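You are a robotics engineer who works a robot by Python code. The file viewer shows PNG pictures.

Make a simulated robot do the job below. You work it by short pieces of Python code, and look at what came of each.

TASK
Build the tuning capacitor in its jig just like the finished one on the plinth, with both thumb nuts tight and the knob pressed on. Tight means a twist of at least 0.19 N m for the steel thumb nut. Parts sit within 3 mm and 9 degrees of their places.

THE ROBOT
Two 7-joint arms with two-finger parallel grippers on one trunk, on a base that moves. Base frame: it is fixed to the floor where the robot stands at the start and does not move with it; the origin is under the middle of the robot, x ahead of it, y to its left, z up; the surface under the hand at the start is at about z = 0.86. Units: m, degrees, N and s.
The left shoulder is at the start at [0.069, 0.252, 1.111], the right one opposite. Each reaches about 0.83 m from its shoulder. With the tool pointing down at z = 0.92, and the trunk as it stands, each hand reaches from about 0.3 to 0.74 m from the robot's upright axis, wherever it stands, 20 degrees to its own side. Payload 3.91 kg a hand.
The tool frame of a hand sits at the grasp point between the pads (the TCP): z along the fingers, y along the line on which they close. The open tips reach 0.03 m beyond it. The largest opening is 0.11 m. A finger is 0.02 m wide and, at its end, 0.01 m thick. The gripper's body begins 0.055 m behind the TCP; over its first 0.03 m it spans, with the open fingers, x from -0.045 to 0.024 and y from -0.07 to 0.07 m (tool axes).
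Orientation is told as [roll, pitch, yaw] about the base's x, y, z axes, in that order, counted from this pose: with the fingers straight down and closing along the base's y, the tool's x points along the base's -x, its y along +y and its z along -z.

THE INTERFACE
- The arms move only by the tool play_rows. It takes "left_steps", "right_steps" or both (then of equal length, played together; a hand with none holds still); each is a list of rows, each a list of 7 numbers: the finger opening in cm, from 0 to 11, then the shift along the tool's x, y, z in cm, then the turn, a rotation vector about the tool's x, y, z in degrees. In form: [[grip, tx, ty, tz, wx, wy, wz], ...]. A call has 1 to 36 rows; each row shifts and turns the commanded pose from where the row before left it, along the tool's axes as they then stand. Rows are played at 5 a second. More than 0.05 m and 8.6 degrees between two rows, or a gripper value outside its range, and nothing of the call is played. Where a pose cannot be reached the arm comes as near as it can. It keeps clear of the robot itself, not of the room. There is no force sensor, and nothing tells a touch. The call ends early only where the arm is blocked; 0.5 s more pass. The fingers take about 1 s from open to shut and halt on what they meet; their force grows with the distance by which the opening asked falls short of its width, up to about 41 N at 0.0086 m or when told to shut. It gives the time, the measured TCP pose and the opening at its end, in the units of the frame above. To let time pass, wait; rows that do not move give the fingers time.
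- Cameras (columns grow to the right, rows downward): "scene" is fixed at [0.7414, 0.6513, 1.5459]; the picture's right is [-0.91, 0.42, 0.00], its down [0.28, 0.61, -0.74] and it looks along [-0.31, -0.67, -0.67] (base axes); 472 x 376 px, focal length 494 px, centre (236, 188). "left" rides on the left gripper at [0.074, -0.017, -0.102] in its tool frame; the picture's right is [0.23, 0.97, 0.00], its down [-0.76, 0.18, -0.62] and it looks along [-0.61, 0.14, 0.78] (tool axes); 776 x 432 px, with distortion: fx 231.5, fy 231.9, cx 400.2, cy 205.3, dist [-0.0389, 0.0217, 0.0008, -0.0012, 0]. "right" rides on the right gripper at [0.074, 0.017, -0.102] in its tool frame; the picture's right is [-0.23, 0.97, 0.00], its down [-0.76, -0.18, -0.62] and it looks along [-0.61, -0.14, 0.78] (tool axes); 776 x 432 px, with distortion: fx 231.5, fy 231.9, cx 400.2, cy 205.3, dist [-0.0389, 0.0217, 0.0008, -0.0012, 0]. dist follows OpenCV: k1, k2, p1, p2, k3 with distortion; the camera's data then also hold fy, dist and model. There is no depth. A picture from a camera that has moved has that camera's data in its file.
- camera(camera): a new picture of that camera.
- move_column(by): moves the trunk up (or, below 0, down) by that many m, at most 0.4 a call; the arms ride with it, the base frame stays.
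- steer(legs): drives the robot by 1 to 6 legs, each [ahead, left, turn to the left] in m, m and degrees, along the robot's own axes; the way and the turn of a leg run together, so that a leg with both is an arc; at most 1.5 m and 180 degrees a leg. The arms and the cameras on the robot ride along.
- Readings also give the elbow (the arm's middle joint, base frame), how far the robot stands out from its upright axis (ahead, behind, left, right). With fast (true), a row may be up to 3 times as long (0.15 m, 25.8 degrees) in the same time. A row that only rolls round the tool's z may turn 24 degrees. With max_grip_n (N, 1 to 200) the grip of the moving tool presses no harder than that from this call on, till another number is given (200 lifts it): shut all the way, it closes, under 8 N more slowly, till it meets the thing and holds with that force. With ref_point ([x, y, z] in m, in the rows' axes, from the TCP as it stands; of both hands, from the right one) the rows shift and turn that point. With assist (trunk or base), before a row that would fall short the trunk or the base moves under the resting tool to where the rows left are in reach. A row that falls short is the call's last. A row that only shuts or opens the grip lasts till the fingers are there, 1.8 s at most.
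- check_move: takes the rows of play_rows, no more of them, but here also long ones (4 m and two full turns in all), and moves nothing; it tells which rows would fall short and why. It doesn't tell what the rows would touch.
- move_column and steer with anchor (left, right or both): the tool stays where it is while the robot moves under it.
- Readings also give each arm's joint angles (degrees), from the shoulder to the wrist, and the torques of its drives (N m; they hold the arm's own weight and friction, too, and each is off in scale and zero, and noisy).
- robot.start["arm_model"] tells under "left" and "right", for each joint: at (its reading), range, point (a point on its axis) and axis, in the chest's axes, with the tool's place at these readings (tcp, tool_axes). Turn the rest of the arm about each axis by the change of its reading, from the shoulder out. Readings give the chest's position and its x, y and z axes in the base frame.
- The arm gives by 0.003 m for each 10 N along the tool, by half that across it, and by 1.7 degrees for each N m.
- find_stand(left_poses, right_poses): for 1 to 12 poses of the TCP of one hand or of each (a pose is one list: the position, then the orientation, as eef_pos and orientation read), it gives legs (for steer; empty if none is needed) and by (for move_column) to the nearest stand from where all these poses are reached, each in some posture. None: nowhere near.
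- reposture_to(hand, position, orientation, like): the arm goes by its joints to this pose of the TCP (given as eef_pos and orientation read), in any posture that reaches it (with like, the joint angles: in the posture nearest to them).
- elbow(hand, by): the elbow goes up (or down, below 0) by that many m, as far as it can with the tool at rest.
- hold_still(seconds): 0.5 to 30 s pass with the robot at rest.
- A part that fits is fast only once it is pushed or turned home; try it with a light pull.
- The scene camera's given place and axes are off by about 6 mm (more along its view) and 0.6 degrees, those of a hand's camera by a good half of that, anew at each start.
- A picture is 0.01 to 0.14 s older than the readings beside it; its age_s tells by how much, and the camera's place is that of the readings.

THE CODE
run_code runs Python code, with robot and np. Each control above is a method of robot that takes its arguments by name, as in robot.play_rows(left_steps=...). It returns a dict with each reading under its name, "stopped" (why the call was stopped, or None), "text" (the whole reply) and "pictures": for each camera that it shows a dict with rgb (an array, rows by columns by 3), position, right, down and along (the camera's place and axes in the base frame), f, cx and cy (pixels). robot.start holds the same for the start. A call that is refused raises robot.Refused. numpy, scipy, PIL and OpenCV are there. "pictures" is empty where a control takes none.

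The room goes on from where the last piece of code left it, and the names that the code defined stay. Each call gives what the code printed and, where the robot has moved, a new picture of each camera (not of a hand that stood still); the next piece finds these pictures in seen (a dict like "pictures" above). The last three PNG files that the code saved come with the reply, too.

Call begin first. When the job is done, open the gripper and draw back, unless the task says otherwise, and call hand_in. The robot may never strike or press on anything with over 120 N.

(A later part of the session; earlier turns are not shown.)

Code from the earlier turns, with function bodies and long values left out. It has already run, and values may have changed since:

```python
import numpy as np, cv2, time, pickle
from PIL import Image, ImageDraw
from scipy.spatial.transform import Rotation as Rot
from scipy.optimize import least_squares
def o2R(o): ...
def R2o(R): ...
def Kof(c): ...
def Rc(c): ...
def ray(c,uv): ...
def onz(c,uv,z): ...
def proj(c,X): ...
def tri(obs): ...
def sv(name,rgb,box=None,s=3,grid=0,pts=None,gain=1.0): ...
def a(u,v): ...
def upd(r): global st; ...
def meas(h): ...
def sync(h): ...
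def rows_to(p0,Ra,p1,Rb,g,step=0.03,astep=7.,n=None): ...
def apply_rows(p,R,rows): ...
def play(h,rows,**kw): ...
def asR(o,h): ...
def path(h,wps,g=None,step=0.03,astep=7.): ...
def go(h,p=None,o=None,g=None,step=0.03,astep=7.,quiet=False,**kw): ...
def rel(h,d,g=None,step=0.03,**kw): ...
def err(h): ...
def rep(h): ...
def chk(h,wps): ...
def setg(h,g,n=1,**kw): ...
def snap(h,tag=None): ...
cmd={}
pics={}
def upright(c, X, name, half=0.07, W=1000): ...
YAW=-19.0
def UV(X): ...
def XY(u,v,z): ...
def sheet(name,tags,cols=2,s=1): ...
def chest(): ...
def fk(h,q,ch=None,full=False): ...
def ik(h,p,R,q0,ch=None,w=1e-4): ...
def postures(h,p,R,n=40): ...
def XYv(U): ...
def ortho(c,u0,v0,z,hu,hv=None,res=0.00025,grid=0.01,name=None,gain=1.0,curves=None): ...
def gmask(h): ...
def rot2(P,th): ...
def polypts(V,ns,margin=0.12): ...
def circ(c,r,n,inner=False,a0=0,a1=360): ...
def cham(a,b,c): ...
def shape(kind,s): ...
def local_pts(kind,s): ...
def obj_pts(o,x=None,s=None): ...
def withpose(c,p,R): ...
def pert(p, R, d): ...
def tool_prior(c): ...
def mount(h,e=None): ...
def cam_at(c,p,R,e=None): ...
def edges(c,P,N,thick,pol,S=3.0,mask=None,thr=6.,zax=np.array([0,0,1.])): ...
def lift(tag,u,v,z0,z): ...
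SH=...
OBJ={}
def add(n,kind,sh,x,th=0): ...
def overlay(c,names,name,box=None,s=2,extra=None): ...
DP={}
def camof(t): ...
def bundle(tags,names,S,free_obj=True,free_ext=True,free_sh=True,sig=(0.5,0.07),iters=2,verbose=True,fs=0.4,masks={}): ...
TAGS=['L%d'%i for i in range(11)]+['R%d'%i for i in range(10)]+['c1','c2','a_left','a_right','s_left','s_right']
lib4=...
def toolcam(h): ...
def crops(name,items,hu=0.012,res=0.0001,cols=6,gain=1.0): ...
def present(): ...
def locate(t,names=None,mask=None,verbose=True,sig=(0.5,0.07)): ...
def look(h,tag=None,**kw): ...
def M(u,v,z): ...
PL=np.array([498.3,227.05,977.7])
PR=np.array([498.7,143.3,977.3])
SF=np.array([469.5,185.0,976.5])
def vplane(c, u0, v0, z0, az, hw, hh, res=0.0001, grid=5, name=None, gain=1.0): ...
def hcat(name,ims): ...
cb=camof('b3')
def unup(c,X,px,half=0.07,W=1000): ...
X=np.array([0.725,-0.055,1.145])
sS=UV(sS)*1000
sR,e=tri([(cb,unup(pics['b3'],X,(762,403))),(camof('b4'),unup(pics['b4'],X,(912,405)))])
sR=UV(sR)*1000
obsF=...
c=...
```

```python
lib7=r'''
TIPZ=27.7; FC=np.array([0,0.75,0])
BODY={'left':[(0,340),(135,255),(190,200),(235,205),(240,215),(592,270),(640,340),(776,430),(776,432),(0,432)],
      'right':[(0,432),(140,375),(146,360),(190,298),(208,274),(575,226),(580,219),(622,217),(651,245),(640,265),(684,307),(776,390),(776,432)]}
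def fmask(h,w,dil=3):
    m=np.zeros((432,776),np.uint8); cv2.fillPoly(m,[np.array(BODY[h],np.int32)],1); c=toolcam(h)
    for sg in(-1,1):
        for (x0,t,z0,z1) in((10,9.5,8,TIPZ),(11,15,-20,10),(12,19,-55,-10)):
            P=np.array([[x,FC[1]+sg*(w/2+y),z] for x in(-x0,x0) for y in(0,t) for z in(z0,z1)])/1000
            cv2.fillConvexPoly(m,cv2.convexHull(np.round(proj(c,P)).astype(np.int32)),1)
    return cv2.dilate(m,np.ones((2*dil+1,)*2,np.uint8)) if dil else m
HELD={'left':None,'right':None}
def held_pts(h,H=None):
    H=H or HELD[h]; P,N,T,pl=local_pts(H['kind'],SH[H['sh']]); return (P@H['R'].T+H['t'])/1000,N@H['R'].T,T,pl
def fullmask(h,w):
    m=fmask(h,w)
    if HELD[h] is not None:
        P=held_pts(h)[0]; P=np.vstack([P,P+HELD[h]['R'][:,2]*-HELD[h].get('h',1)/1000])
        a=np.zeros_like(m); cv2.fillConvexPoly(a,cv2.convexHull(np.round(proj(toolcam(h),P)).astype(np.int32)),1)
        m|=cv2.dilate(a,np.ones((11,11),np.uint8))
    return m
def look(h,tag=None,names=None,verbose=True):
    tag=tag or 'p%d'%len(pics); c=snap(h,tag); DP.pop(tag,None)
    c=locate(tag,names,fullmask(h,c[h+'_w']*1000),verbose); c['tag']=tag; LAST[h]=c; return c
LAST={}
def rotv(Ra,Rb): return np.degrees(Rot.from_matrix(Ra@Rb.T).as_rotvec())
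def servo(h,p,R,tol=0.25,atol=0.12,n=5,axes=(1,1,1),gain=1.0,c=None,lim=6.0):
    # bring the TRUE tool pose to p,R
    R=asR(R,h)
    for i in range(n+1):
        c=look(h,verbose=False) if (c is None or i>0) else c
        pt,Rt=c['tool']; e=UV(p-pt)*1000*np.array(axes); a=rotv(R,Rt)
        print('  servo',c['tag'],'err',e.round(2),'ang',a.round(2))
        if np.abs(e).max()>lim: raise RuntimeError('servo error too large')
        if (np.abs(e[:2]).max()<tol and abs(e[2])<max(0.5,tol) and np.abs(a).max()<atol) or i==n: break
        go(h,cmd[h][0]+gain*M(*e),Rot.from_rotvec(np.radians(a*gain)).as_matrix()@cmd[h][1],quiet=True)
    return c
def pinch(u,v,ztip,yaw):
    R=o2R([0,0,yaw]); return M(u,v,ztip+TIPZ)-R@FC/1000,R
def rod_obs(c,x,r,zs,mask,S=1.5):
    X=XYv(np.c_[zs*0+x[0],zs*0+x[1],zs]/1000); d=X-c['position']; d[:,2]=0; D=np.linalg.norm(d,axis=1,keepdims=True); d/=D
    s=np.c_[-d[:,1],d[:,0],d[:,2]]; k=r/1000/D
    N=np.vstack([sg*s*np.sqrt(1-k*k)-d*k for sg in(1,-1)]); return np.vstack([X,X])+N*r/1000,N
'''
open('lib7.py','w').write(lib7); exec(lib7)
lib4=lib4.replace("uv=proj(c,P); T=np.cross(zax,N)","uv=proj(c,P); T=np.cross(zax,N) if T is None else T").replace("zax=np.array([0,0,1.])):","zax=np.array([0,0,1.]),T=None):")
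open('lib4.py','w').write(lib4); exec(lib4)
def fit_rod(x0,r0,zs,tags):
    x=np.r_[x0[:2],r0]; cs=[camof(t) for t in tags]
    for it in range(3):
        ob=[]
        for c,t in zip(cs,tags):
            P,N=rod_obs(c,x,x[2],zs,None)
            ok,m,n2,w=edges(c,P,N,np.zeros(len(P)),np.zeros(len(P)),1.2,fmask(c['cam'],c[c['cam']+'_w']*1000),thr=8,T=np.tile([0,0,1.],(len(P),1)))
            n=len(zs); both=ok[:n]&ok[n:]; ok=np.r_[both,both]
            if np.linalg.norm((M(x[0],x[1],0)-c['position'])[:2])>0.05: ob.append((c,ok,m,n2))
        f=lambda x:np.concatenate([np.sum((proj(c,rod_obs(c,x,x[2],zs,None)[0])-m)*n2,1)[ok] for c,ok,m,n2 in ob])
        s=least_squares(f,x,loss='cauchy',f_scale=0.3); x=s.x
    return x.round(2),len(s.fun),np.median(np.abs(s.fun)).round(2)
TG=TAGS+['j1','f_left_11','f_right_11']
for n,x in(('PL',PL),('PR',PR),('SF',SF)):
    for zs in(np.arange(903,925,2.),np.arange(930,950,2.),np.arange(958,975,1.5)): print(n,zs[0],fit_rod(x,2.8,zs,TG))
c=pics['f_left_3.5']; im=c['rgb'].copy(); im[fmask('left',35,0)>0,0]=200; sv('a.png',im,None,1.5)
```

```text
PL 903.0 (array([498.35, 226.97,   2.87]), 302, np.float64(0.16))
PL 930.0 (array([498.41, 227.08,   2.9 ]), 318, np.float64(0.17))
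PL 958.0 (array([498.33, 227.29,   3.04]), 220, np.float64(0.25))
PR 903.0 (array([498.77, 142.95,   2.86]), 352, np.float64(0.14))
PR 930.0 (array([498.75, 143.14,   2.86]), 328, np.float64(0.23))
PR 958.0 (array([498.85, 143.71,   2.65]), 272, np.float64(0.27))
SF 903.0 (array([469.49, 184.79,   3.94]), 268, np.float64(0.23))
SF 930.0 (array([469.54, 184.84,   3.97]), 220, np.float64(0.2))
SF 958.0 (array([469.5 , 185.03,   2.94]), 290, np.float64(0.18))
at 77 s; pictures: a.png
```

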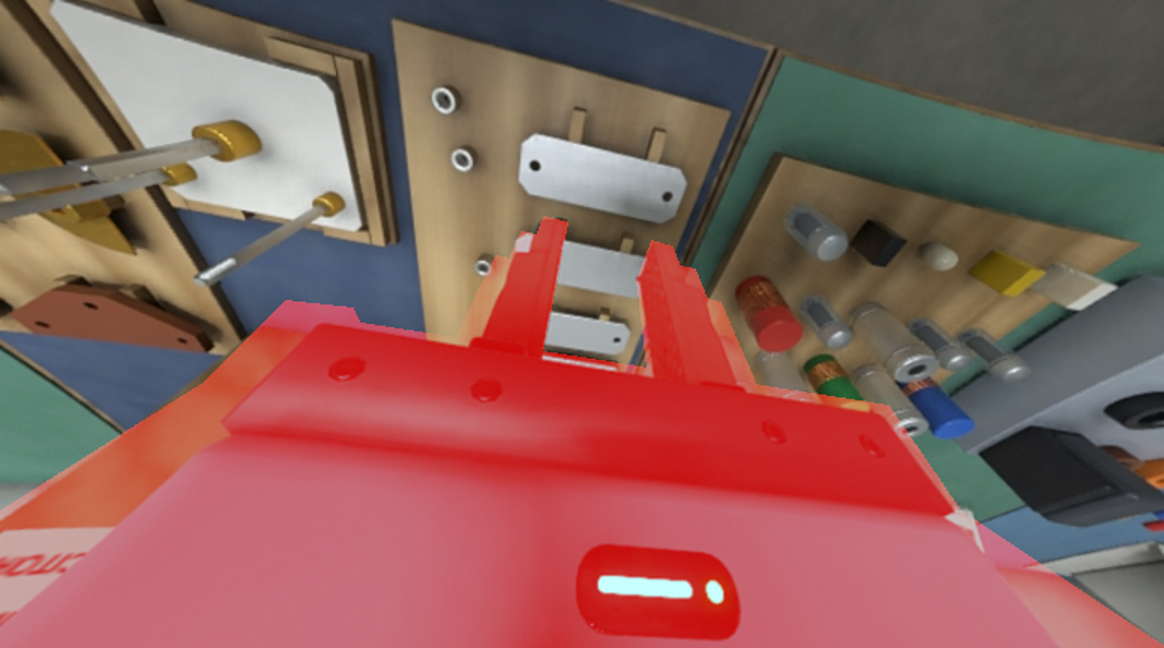

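```python
PL=np.array([498.35,227.15,977.7]); PR=np.array([498.8,143.25,977.7]); SF=np.array([469.5,185.0,977.0])
x=OBJ['P0']['x']; p,R=pinch(x[0],x[1],895,YAW+x[3])
go('left',p,R,step=0.02)
c=servo('left',p,R)
p,R=pinch(x[0],x[1],877,YAW+x[3])
rel('left',[0,0,-0.018],step=0.006)
c=servo('left',p,R)
overlay(c,present(),'a.png',(150,0,650,260),3)
```

```text
left t=77.8 [0.5499 0.2263 0.9225] [-0.1, 0.1, -18.5] w 0.1097 err mm [-0.3 -0.7 -0.2] deg [-0.1  0.1  0.2]
  servo p44 err [0.09 1.51 0.8 ] ang [ 0.11 -0.11 -0.18]
  servo p45 err [-0.56 -1.15 -0.43] ang [ 0.14 -0.1  -0.19]
  servo p46 err [-0.32  0.68  0.43] ang [-0.31  0.11  0.35]
  servo p47 err [ 0.66  0.23 -0.44] ang [ 0.12 -0.11 -0.22]
  servo p48 err [-0.29 -0.61  0.37] ang [ 0.13 -0.07 -0.17]
  servo p49 err [-0.26  0.59  0.51] ang [-0.32  0.14  0.36]
left t=81.3 [0.5493 0.2278 0.9052] [0.4, 0.1, -19.0] w 0.1097 err mm [-0.8 -0.  -0.2] deg [0.2 0.2 0.1]
  servo p50 err [ 0.72 -0.47  0.13] ang [-0.34  0.08  0.32]
  servo p51 err [-0.15  0.38  0.32] ang [ 0.18 -0.13 -0.19]
  servo p52 err [0.11 0.45 0.28] ang [0.35 0.28 0.25]
  servo p53 err [ 0.11 -0.34 -0.88] ang [-0.18  0.11 -0.15]
  servo p54 err [-0.17 -0.41  0.46] ang [-0.18  0.13 -0.14]
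  servo p55 err [-0.14  0.27 -0.48] ang [ 0.19 -0.11  0.33]
at 84 s; pictures: scene, left, a.png
```

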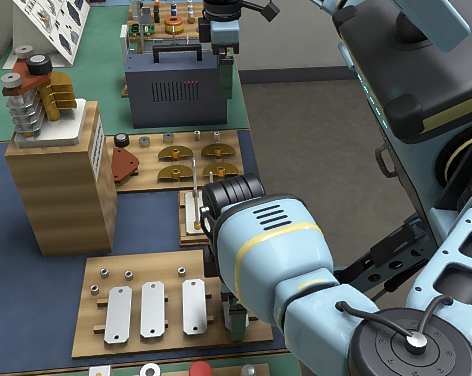

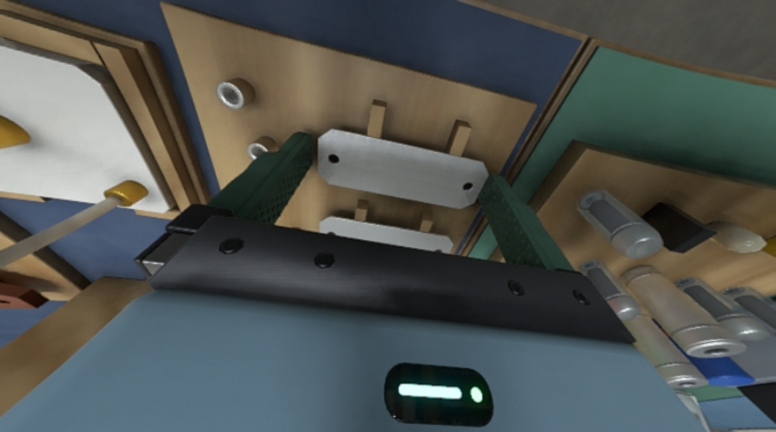

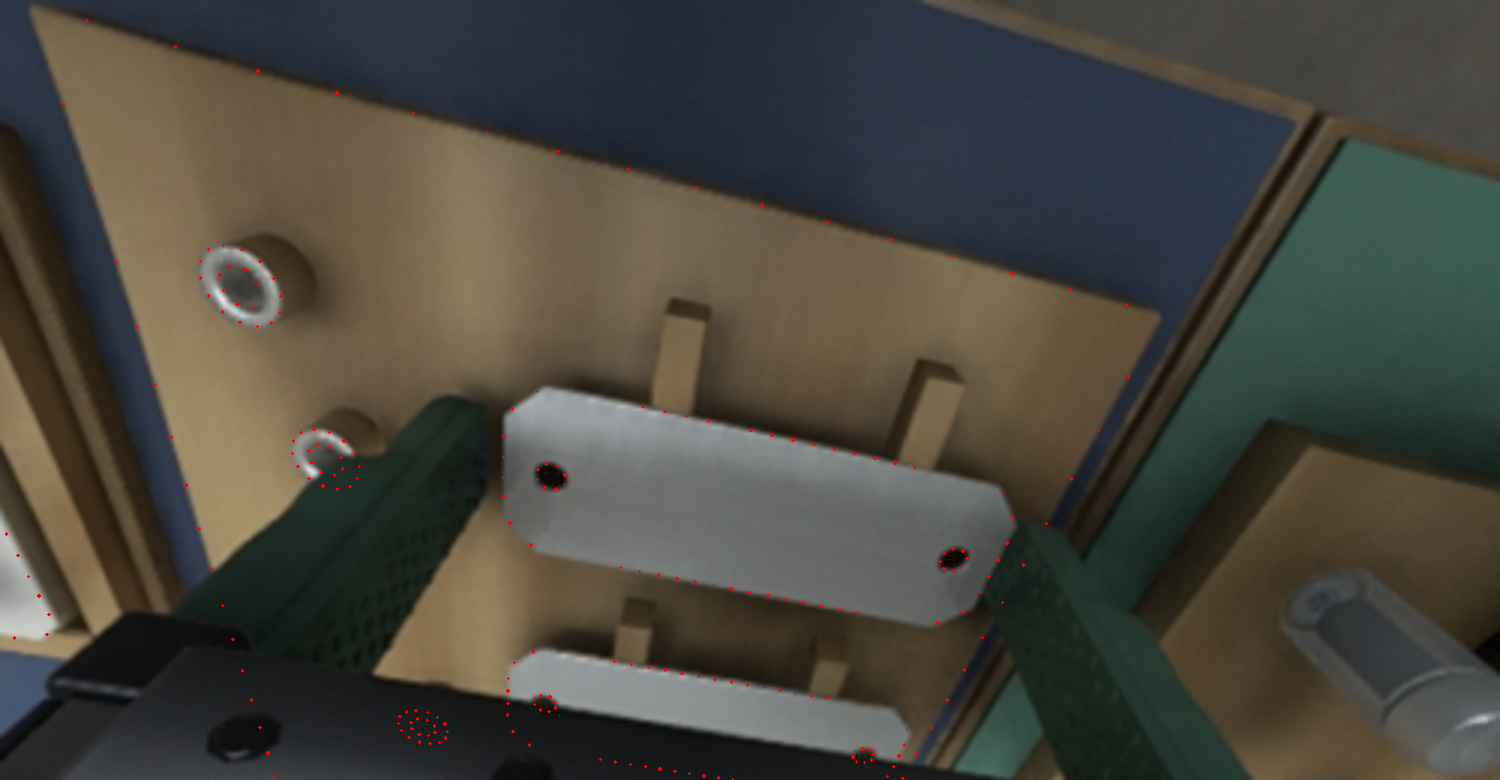

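```python
lib8=r'''
def attach(h,name,c,height=1.):
    o=OBJ[name]; p,R=c['tool']; Rw=Rot.from_euler('z',YAW+o['x'][3],degrees=True).as_matrix()
    HELD[h]=dict(name=name,kind=o['kind'],sh=o['sh'],R=R.T@Rw,t=R.T@(M(*o['x'][:3])-p)*1000,h=height); o['gone']=True
def fit_held(h,c,sig=(2,2,1,1,1,2),verbose=True,Ss=(3,2,1.3),mask=None,thr=6):
    H=HELD[h]; t,Mx=mount(h); tc=withpose(pics[c['tag']],t,Mx); m=fmask(h,c[h+'_w']*1000,1) if mask is None else mask
    def mk(d): return dict(H,t=H['t']+d[:3],R=Rot.from_rotvec(np.radians(d[3:])).as_matrix()@H['R'])
    d=np.zeros(6)
    for S_ in Ss:
        P,N,T,pl=held_pts(h,mk(d)); ok,mm,n2,w=edges(tc,P,N,T,pl,S_,m,thr=thr,zax=H['R'][:,2])
        def f(d):
            r=(np.sum((proj(tc,held_pts(h,mk(d))[0])-mm)*n2,1)*w)[ok]; fs=S_/4
            return np.r_[np.sign(r)*np.sqrt(np.log1p((r/fs)**2))*fs/0.3,d/np.array(sig)]
        s=least_squares(f,d); d=s.x
    HELD[h]=mk(d)
    if verbose: print('held t',HELD[h]['t'].round(2),'d',d.round(2),'n',ok.sum(),'med',(np.median(np.abs(s.fun[:-6]))*0.3).round(2),'sd',np.sqrt(np.diag(np.linalg.inv(s.jac.T@s.jac))).round(2))
    return tc
def held_world(h,c,loc=(0,0,0)):
    p,R=c['tool']; H=HELD[h]; return UV(p+R@(H['t']+H['R']@np.array(loc,float))/1000)*1000
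def held_rot(h,c):
    Rw=Rot.from_euler('z',-YAW,degrees=True).as_matrix()@c['tool'][1]@HELD[h]['R']; return Rot.from_matrix(Rw).as_euler('xyz',degrees=True)
def show_held(h,c,name,box=None,s=4,extra=None,gain=1.2):
    t,Mx=mount(h); tc=withpose(c,t,Mx); pts=proj(tc,held_pts(h)[0])
    if box is None:
        a=pts.min(0)-25; b=pts.max(0)+25; box=(a[0],a[1],b[0],b[1]); s=min(9,1300/(b[0]-a[0]))
    if extra is not None: pts=np.vstack([pts,proj(c,XYv(np.array(extra)/1000))])
    return sv(name,c['rgb'],box,s,pts=pts,gain=gain)
def tool_for(h,x,yaw,loc=(0,0,0),R=None):
    # tool pose that puts the held part level, at yaw, with its local point loc at x (UV mm)
    H=HELD[h]
    if R is None: R=Rot.from_euler('z',YAW+yaw,degrees=True).as_matrix()@H['R'].T
    return M(*x)-R@(H['t']+H['R']@np.array(loc,float))/1000,R
def align(h,x,yaw=None,loc=(0,0,0),tol=0.25,ztol=0.6,atol=0.45,ytol=0.25,n=6,gain=0.7,c=None,refit=None,lim=6):
    for i in range(n+1):
        c=look(h,verbose=False) if (c is None or i>0) else c
        if refit: fit_held(h,c,refit,verbose=False,Ss=(2,1.3))
        pt,Rt=c['tool']
        if HELD[h] is None:
            R=o2R([0,0,YAW+(yaw or 0)]); cur=UV(pt+Rt@(FC+[0,0,TIPZ])/1000)*1000
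            if yaw is None: R=Rt
        else:
            cur=held_world(h,c,loc); R=Rt if yaw is None else tool_for(h,x,yaw,loc)[1]
        e=np.array(x)-cur; a=rotv(R,Rt)
        print('  align',c['tag'],'err',e.round(2),'ang',a.round(2))
        if np.abs(e).max()>lim: raise RuntimeError('error too large')
        da=a*(np.abs(a)>[atol,atol,ytol])*gain
        if (np.hypot(*e[:2])<tol and abs(e[2])<ztol and not da.any()) or i==n: break
        dR=Rot.from_rotvec(np.radians(da)).as_matrix(); arm=M(*cur)-pt
        go(h,cmd[h][0]+gain*M(*e)-(dR@arm-arm),dR@cmd[h][1],quiet=True)
    c['e']=e
    return c
'''
open('lib8.py','w').write(lib8); exec(lib8)
setg('left',9.0,max_grip_n=20)
c=look('left',names=[n for n in present() if n!='P0']); attach('left','P0',c); print(HELD['left'])
fit_held('left',c,(2,2,0.3,0.5,0.5,2))
rel('left',[0,0,0.03],step=0.006)
c=look('left'); fit_held('left',c,(1,1,0.3,0.5,0.5,1)); print(held_rot('left',c))
show_held('left',c,'a.png')
```

```text
left t=84.9 [0.551  0.2263 0.907 ] [-0.1, 0.2, -19.0] w 0.1015 err mm [ 0.5 -0.9  1.3] deg [-0.  0. -0.]
p56 tool UV [446.18 393.82 905.26] o [ -0.17   0.08 -19.02] true-cmd [-0.36 -0.25 -0.48] dp [-0.56  1.03 -1.45 -0.08 -0.04  0.  ] sd [0.11 0.13 0.16]
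{'name': 'P0', 'kind': 'plate', 'sh': 'plate', 'R': array([[-1.    ,  0.0064,  0.0014],
       [ 0.0064,  1.    , -0.003 ],
       [-0.0014, -0.003 , -1.    ]]), 't': array([-0.1817,  0.8046, 22.3159]), 'h': 1.0}
held t [-0.12  1.   21.97] d [ 0.06  0.2  -0.34 -0.23 -0.71  0.02] n 50 med 0.12 sd [0.1  0.12 0.18 0.37 0.25 0.24]
left t=86.2 [0.5504 0.2266 0.9362] [-0.1, 0.2, -19.0] w 0.1018 err mm [-0.1 -0.6  0.5] deg [-0.  0. -0.]
p57 tool UV [446.23 393.96 934.24] o [ -0.2    0.13 -19.01] true-cmd [-0.32 -0.12 -1.5 ] dp [-0.15  0.46 -1.4  -0.1  -0.    0.04] sd [0.12 0.08 0.12]
held t [-0.06  1.   21.81] d [ 0.05 -0.01 -0.16  0.05 -0.3  -0.02] n 48 med 0.12 sd [0.11 0.17 0.21 0.37 0.27 0.24]
[ 0.1387 -0.956   0.3593]
at 86 s; pictures: scene, left, a.png
```

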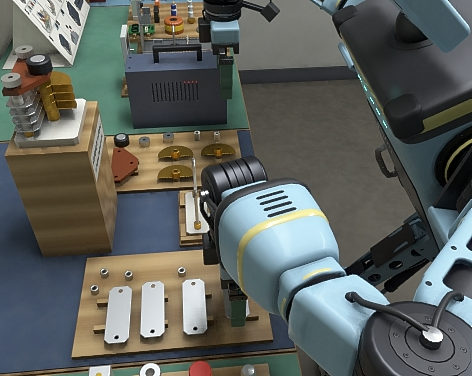

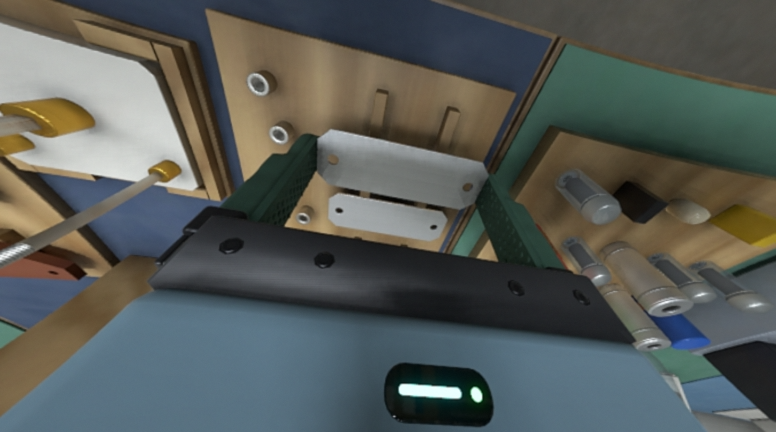

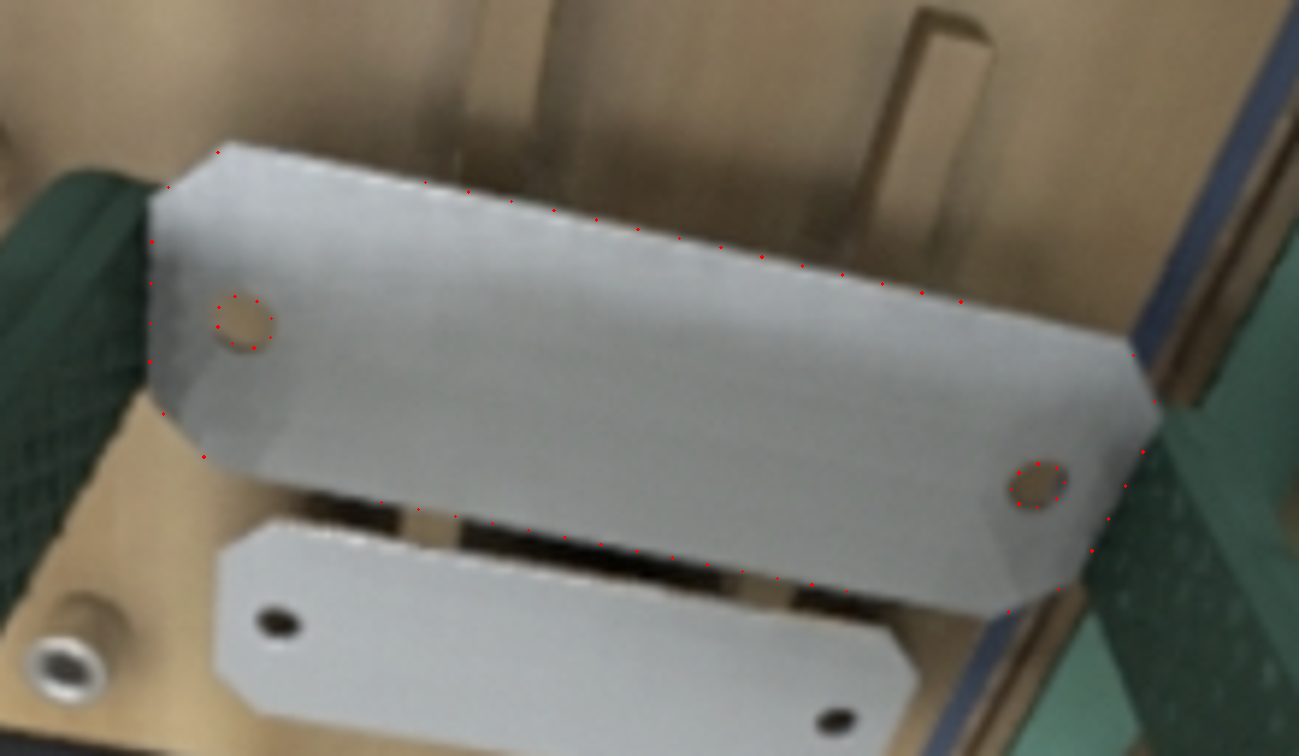

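```python
OBJ['P0']['gone']=False; attach('left','P0',camof('p56')); fit_held('left',c,(1,1,0.1,0.05,0.05,1))
PC=(PL+PR)/2; PYAW=np.degrees(np.arctan2(-(PL-PR)[0],(PL-PR)[1])); print(PC,PYAW)
p,R=tool_for('left',[446,395,1005],PYAW); go('left',p,R)
p,R=tool_for('left',[PC[0],PC[1],1005],PYAW); go('left',p,R)
p,R=tool_for('left',[PC[0],PC[1],983],PYAW); go('left',p,R,step=0.008)
c=align('left',[PC[0],PC[1],982],PYAW)
fit_held('left',c,(1,1,0.1,0.05,0.05,1))
print(held_world('left',c,(0,42,0))-PL,held_world('left',c,(0,-42,0))-PR)
show_held('left',c,'a.png',extra=[[*PL[:2],982],[*PR[:2],982],PL,PR,SF])
```

```text
held t [-0.2   1.25 22.19] d [-0.02  0.44 -0.12 -0.   -0.03  0.13] n 47 med 0.26 sd [0.07 0.14 0.09 0.05 0.05 0.14]
[498.575 185.2   977.7  ] 0.307304571481305
left t=87.4 [0.5499 0.2262 1.0295] [0.0, 0.2, -19.0] w 0.1018 err mm [ 0.1 -1.   2.3] deg [ 0.2  0.  -0.1]
left t=89.6 [0.5309 0.0126 1.0271] [-0.1, 0.2, -19.0] w 0.1018 err mm [-0.3  0.9 -0.1] deg [ 0.1  0.1 -0.1]
left t=90.7 [0.5319 0.0118 1.0059] [0.0, 0.2, -19.0] w 0.1018 err mm [0.7 0.1 0.7] deg [ 0.2  0.  -0.1]
  align p58 err [-0.91  0.01 -1.38] ang [-0.   -0.07  0.2 ]
  align p59 err [-0.87  0.03 -0.45] ang [ 0.03 -0.05  0.18]
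  align p60 err [ 0.22 -0.05 -0.25] ang [ 0.03 -0.05  0.18]
held t [-0.15  0.89 22.08] d [ 0.06 -0.36 -0.11  0.   -0.03  0.04] n 49 med 0.25 sd [0.07 0.14 0.09 0.05 0.05 0.14]
[-0.1136 -0.2664  4.6307] [-0.4309 -0.3662  4.7022]
at 92 s; pictures: scene, left, a.png
```

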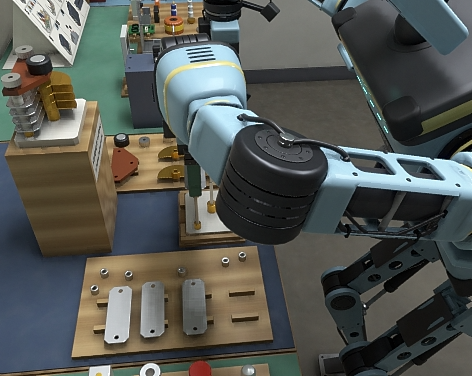

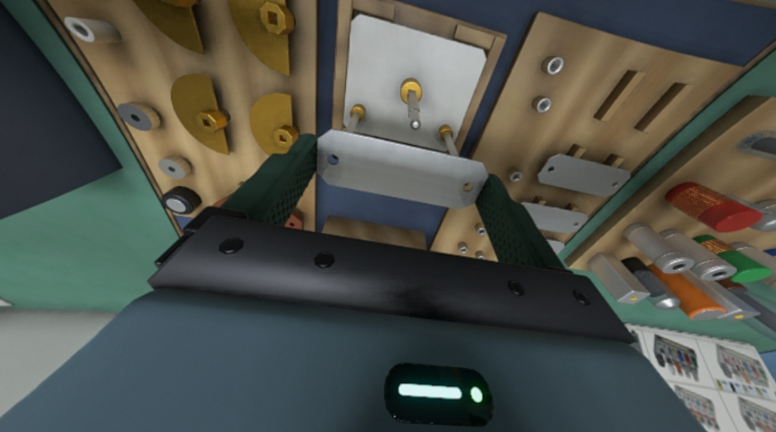

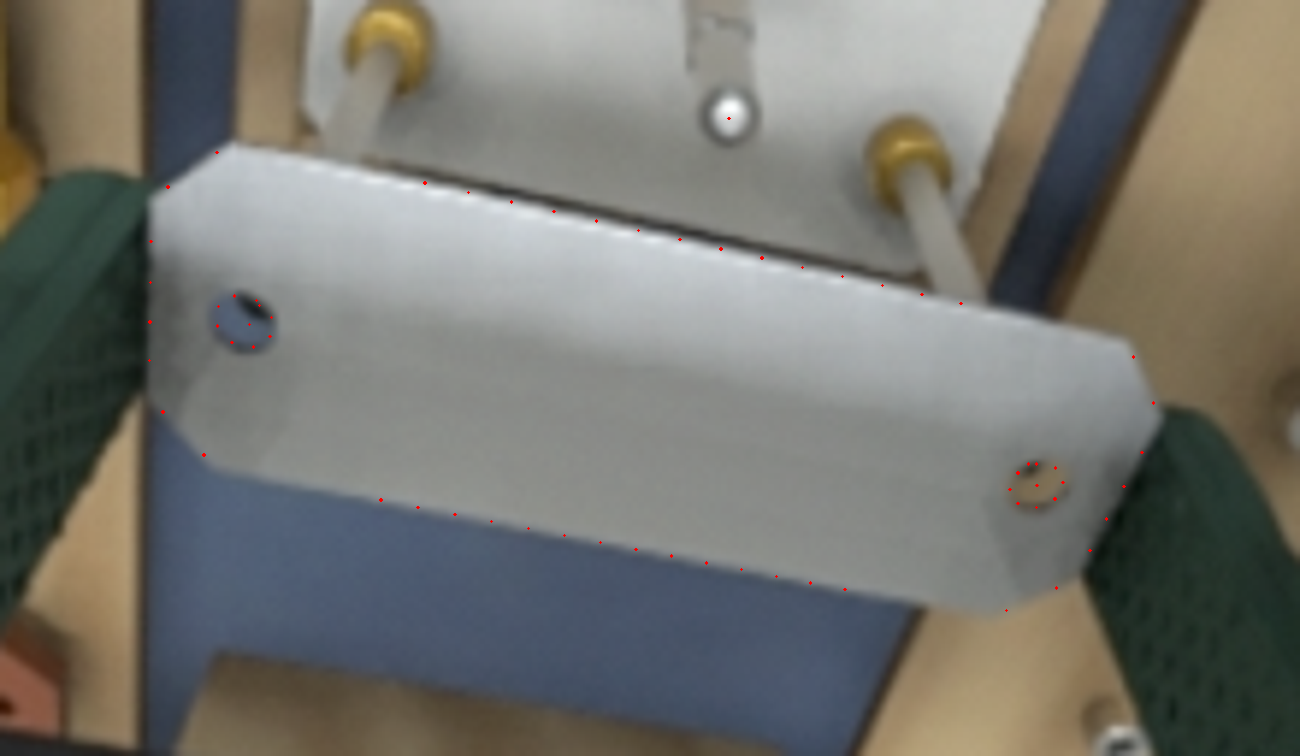

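```python
c=align('left',[PC[0],PC[1],979.8],PYAW,n=2,gain=0.8)
show_held('left',c,'a.png',extra=[PL,PR,SF])
rel('left',[0,0,-0.006],step=0.002)
c=look('left'); print(held_world('left',c)-PC); H0=dict(HELD['left']); fit_held('left',c,(1,1,1,1,1,1)); HELD['left']=H0
show_held('left',c,'b.png',extra=[PL,PR,SF])
```

```text
align p61 err [ 0.26  0.32 -2.57] ang [ 0.04 -0.03  0.22]
  align p62 err [0.42 0.32 0.12] ang [ 0.04 -0.01  0.21]
  align p63 err [0.25 0.3  0.49] ang [ 0.04 -0.04  0.22]
left t=93.7 [0.5315 0.0117 0.9959] [0.0, 0.2, -19.0] w 0.1018 err mm [ 0.8 -0.8 -0.1] deg [ 0.2  0.  -0.1]
p64 tool UV [498.31 184.11 995.32] o [ -0.19   0.16 -19.1 ] true-cmd [ 0.59 -0.46 -0.64] dp [ 0.27  0.34 -0.57 -0.1   0.02 -0.09] sd [0.08 0.07 0.05]
[-0.182  -0.2807 -4.4658]
held t [-0.16  0.85 21.61] d [-0.02 -0.04 -0.47  0.04 -0.25 -0.16] n 45 med 0.09 sd [0.15 0.18 0.29 0.58 0.33 0.34]
at 94 s; pictures: scene, left, a.png, b.png
```

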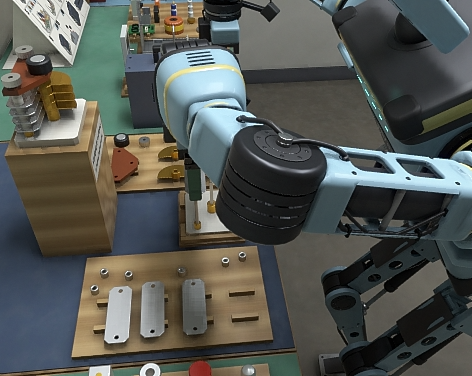

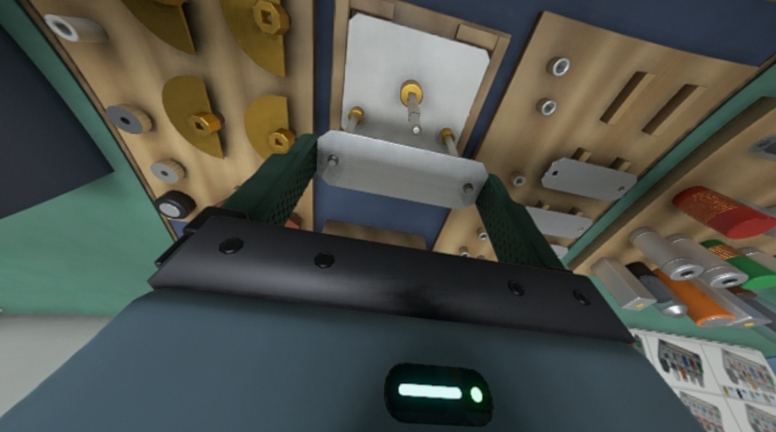

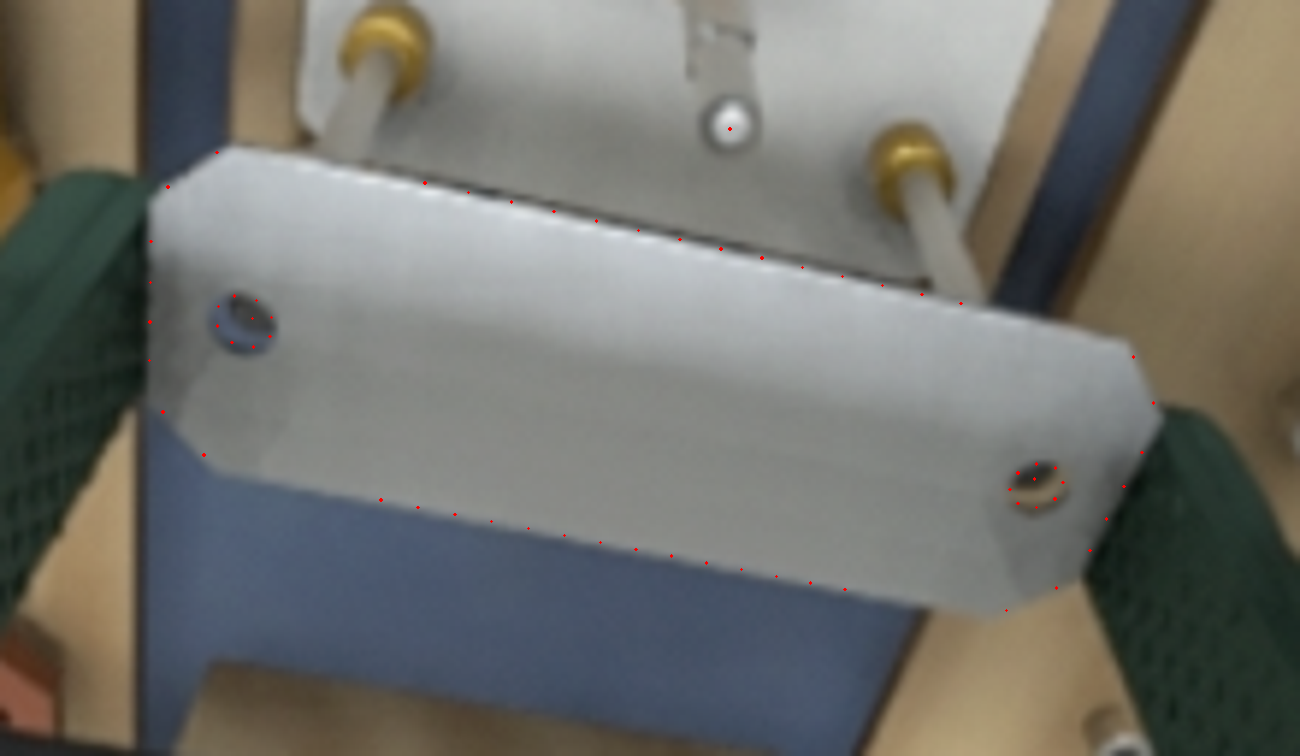

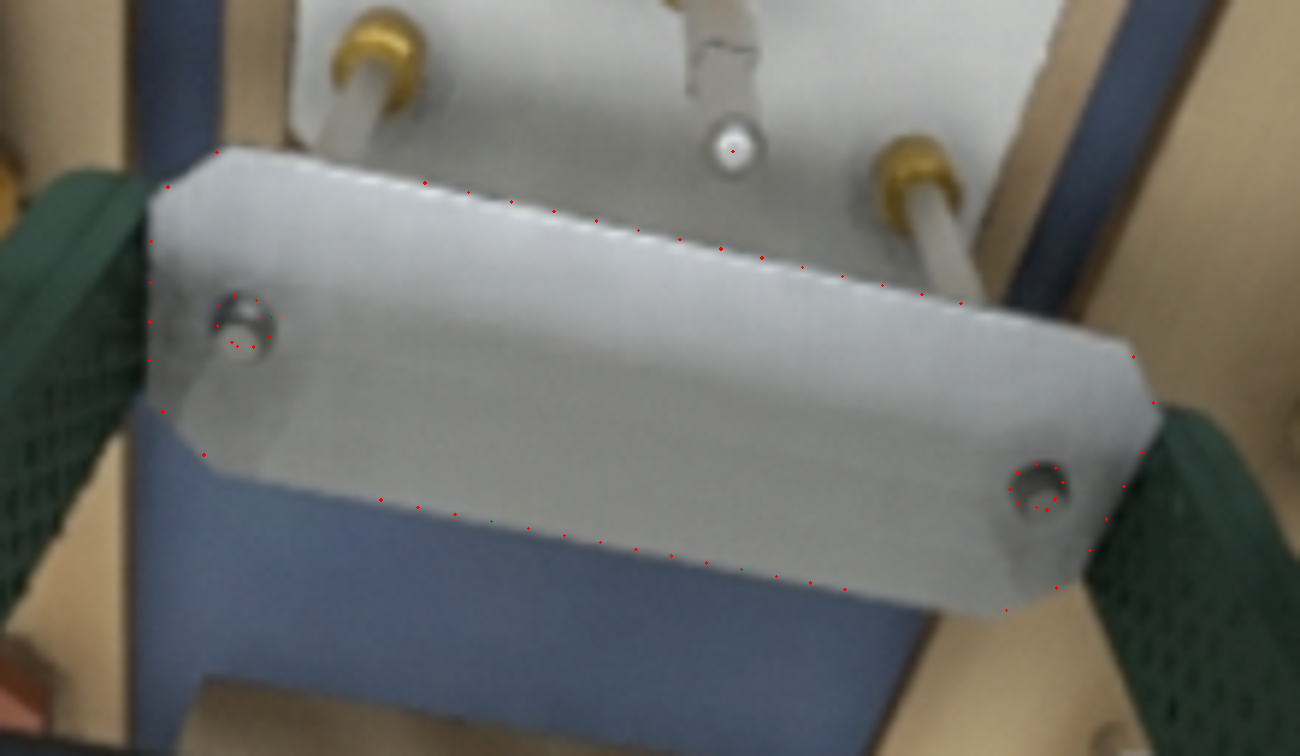

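```python
def slip(h,c):
    H0=dict(HELD[h]); fit_held(h,c,(2,2,2,2,2,2),verbose=False); d=HELD[h]['t']-H0['t']; a=rotv(HELD[h]['R'],H0['R']); HELD[h]=H0; return np.r_[d,a]
def slide(h,x,z_end,loc=(0,0,0),dz=18,step=0.004,check=True,lagmax=2.0):
    c=LAST[h]
    while True:
        cur=held_world(h,c,loc); d=min(dz,cur[2]-z_end)
        if d<0.4: break
        e=np.array(x[:2])-cur[:2]
        rel(h,M(0.5*e[0],0.5*e[1],-d),step=step,quiet=True)
        c=look(h,verbose=False); new=held_world(h,c,loc); lag=new[2]-(cur[2]-d)
        s=slip(h,c) if check else np.zeros(6)
        print('  slide',c['tag'],'xy err',(np.array(x[:2])-new[:2]).round(2),'z %.1f lag %.1f'%(new[2],lag),'true-cmd',(UV(c['tool'][0]-cmd[h][0])*1000).round(1),'slip',s.round(1))
        if lag>lagmax or np.abs(s[:3]).max()>1.5: print('  !! resistance'); c['blocked']=True; break
        if d<dz: break
    return c
c=slide('left',PC,903.5)
show_held('left',c,'a.png',box=(250,60,560,260),s=4.5,extra=[PL,PR,SF])
```

```text
slide p65 xy err [0.54 0.51] z 955.0 lag -0.3 true-cmd [ 0.2 -0.8 -0.9] slip [-0.1 -0.2 -0.3 -0.1 -0.8 -0.3]
  slide p66 xy err [ 0.39 -0.18] z 937.7 lag 0.8 true-cmd [ 0.  -0.4 -0.1] slip [-0.  -0.3 -0.2 -1.1 -1.1 -0.8]
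  slide p67 xy err [ 0.1  -0.12] z 918.8 lag -0.9 true-cmd [ 0.2 -0.3 -1.1] slip [-0.  -0.  -0.1 -0.9 -1.6 -0.6]
  slide p68 xy err [0.17 0.73] z 904.3 lag 0.8 true-cmd [ 0.  -1.1 -0.2] slip [-0.   0.  -0.  -0.6 -1.7 -0.5]
at 99 s; pictures: scene, left, a.png
```

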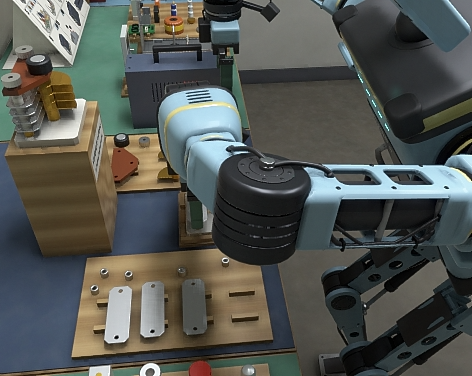

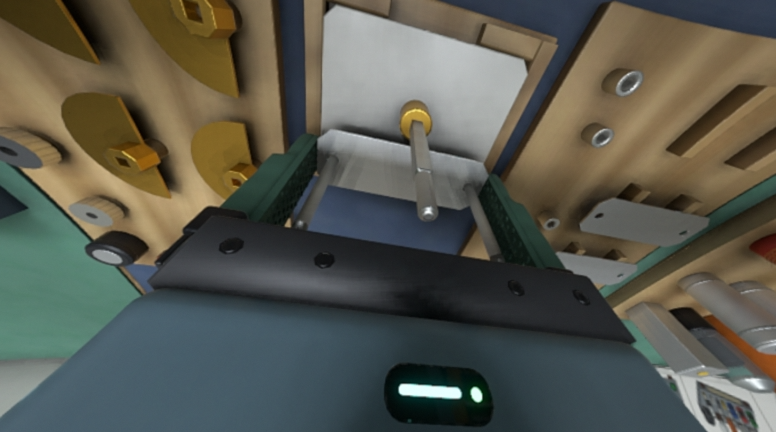

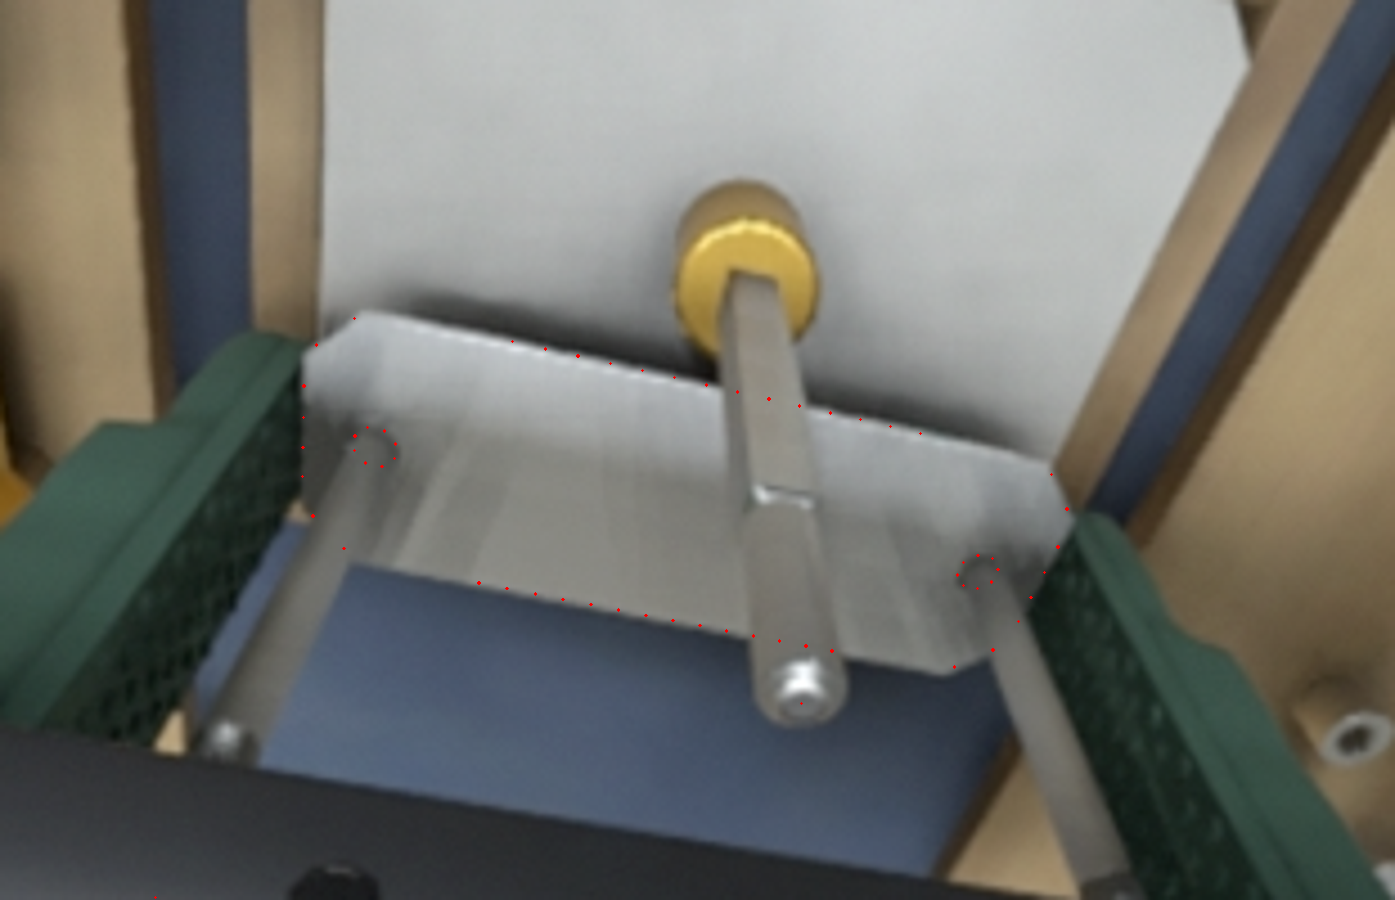

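```python
cR=look('right')
vplane(cR,498,185,960,None,80,80,res=0.00016,grid=10,name='a.png',gain=1.5)
sv('b.png',cR['rgb'],None,1.5)
```

```text
p69 tool UV [ 430.66    2.37 1080.02] o [ -0.14   0.08 -18.93] true-cmd [0.66 2.37 0.02] dp [ 0.4   0.82 -0.06  0.02 -0.08  0.02] sd [0.15 0.15 0.14]
at 99 s; pictures: a.png, b.png
```

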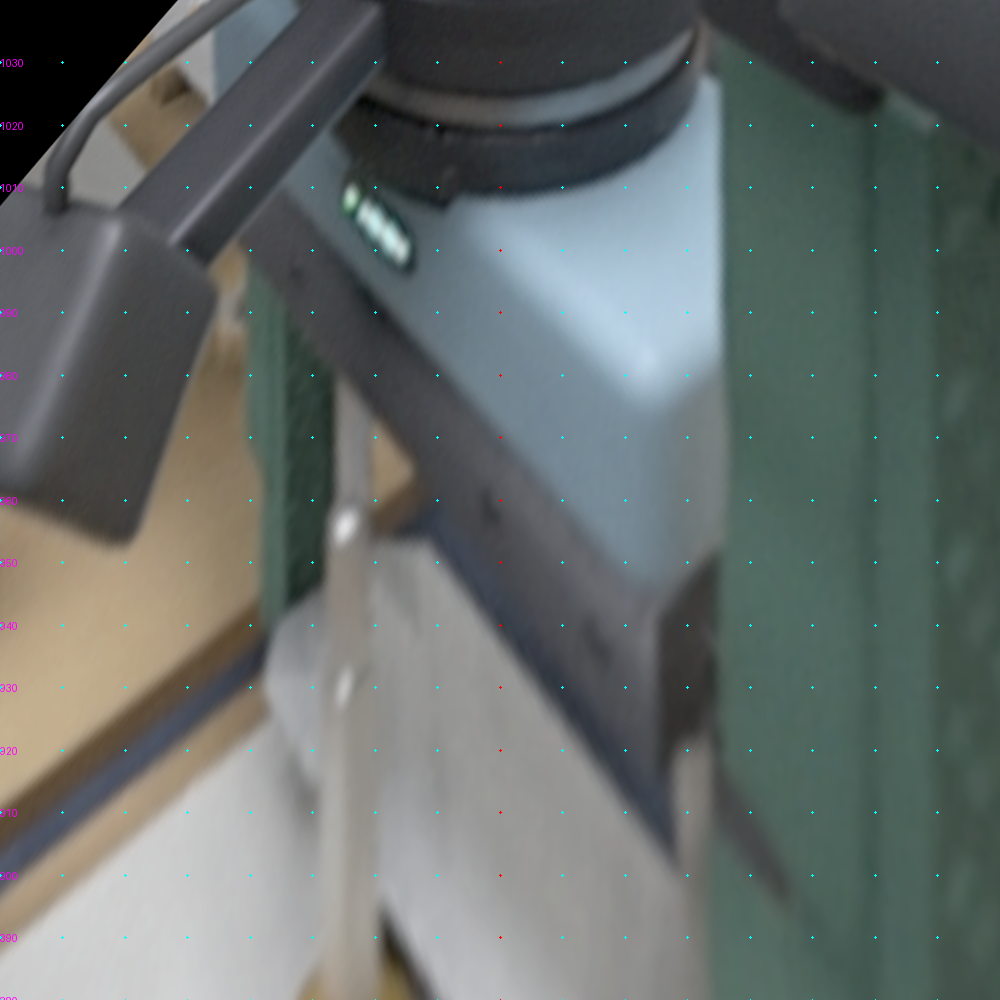

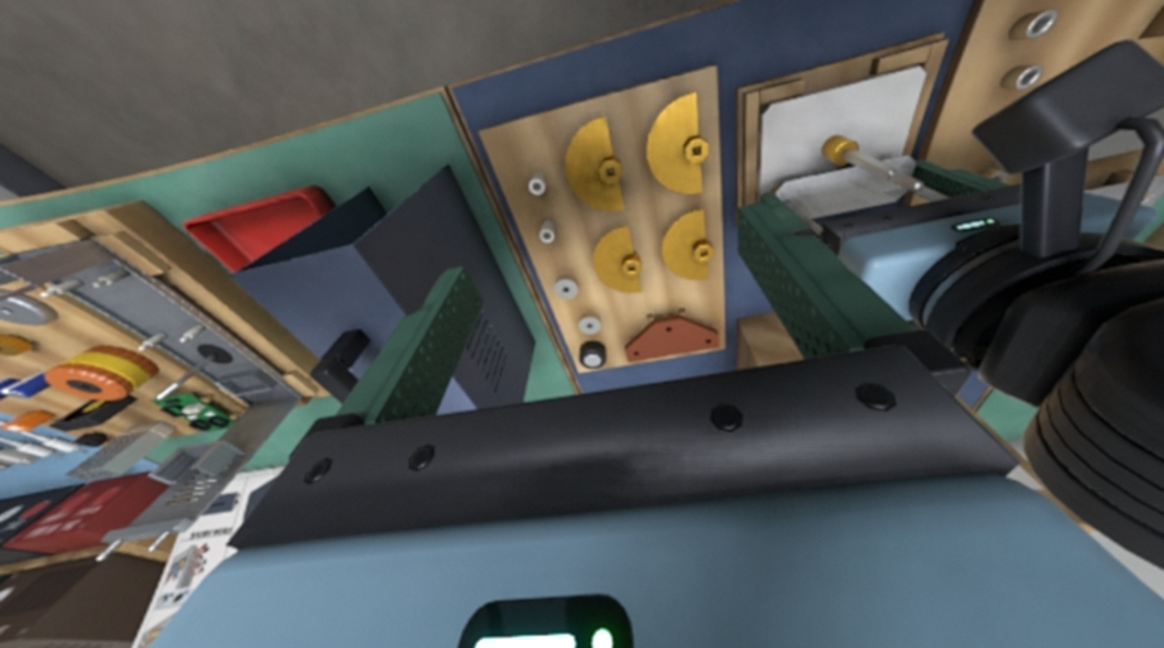

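```python
setg('left',11); HELD['left']=None
c=look('left'); 
sv('a.png',c['rgb'],(250,60,560,260),4.5,gain=1.2)
rel('left',[0,0,0.11],step=0.015)
c=look('left','after_p1')
OBJ['A1']=dict(kind='plate',sh='plate',x=np.array([PC[0],PC[1],893.5,PYAW]),gone=True)
overlay(c,['A1'],'b.png',(300,20,520,180),6)
```

```text
left t=99.6 [0.5309 0.0121 0.9261] [-0.1, 0.2, -19.0] w 0.1099 err mm [-0.4 -0.4 -0.5] deg [ 0.1  0.1 -0.1]
p70 tool UV [498.6  183.64 926.35] o [ -0.23   0.23 -19.09] true-cmd [ 0.28 -1.16 -0.29] dp [ 0.33 -0.89  0.14 -0.1   0.06 -0.02] sd [0.05 0.05 0.04]
left t=101.6 [0.531  0.0126 1.0379] [-0.1, 0.2, -19.0] w 0.1099 err mm [-0.3  0.1  1.3] deg [ 0.1  0.1 -0.1]
after_p1 tool UV [ 498.33  184.66 1036.71] o [ -0.18   0.08 -19.08] true-cmd [ 0.01 -0.14  0.07] dp [-0.02 -0.5  -1.12 -0.02 -0.02 -0.05] sd [0.1  0.09 0.05]
at 102 s; pictures: scene, left, a.png, b.png
```

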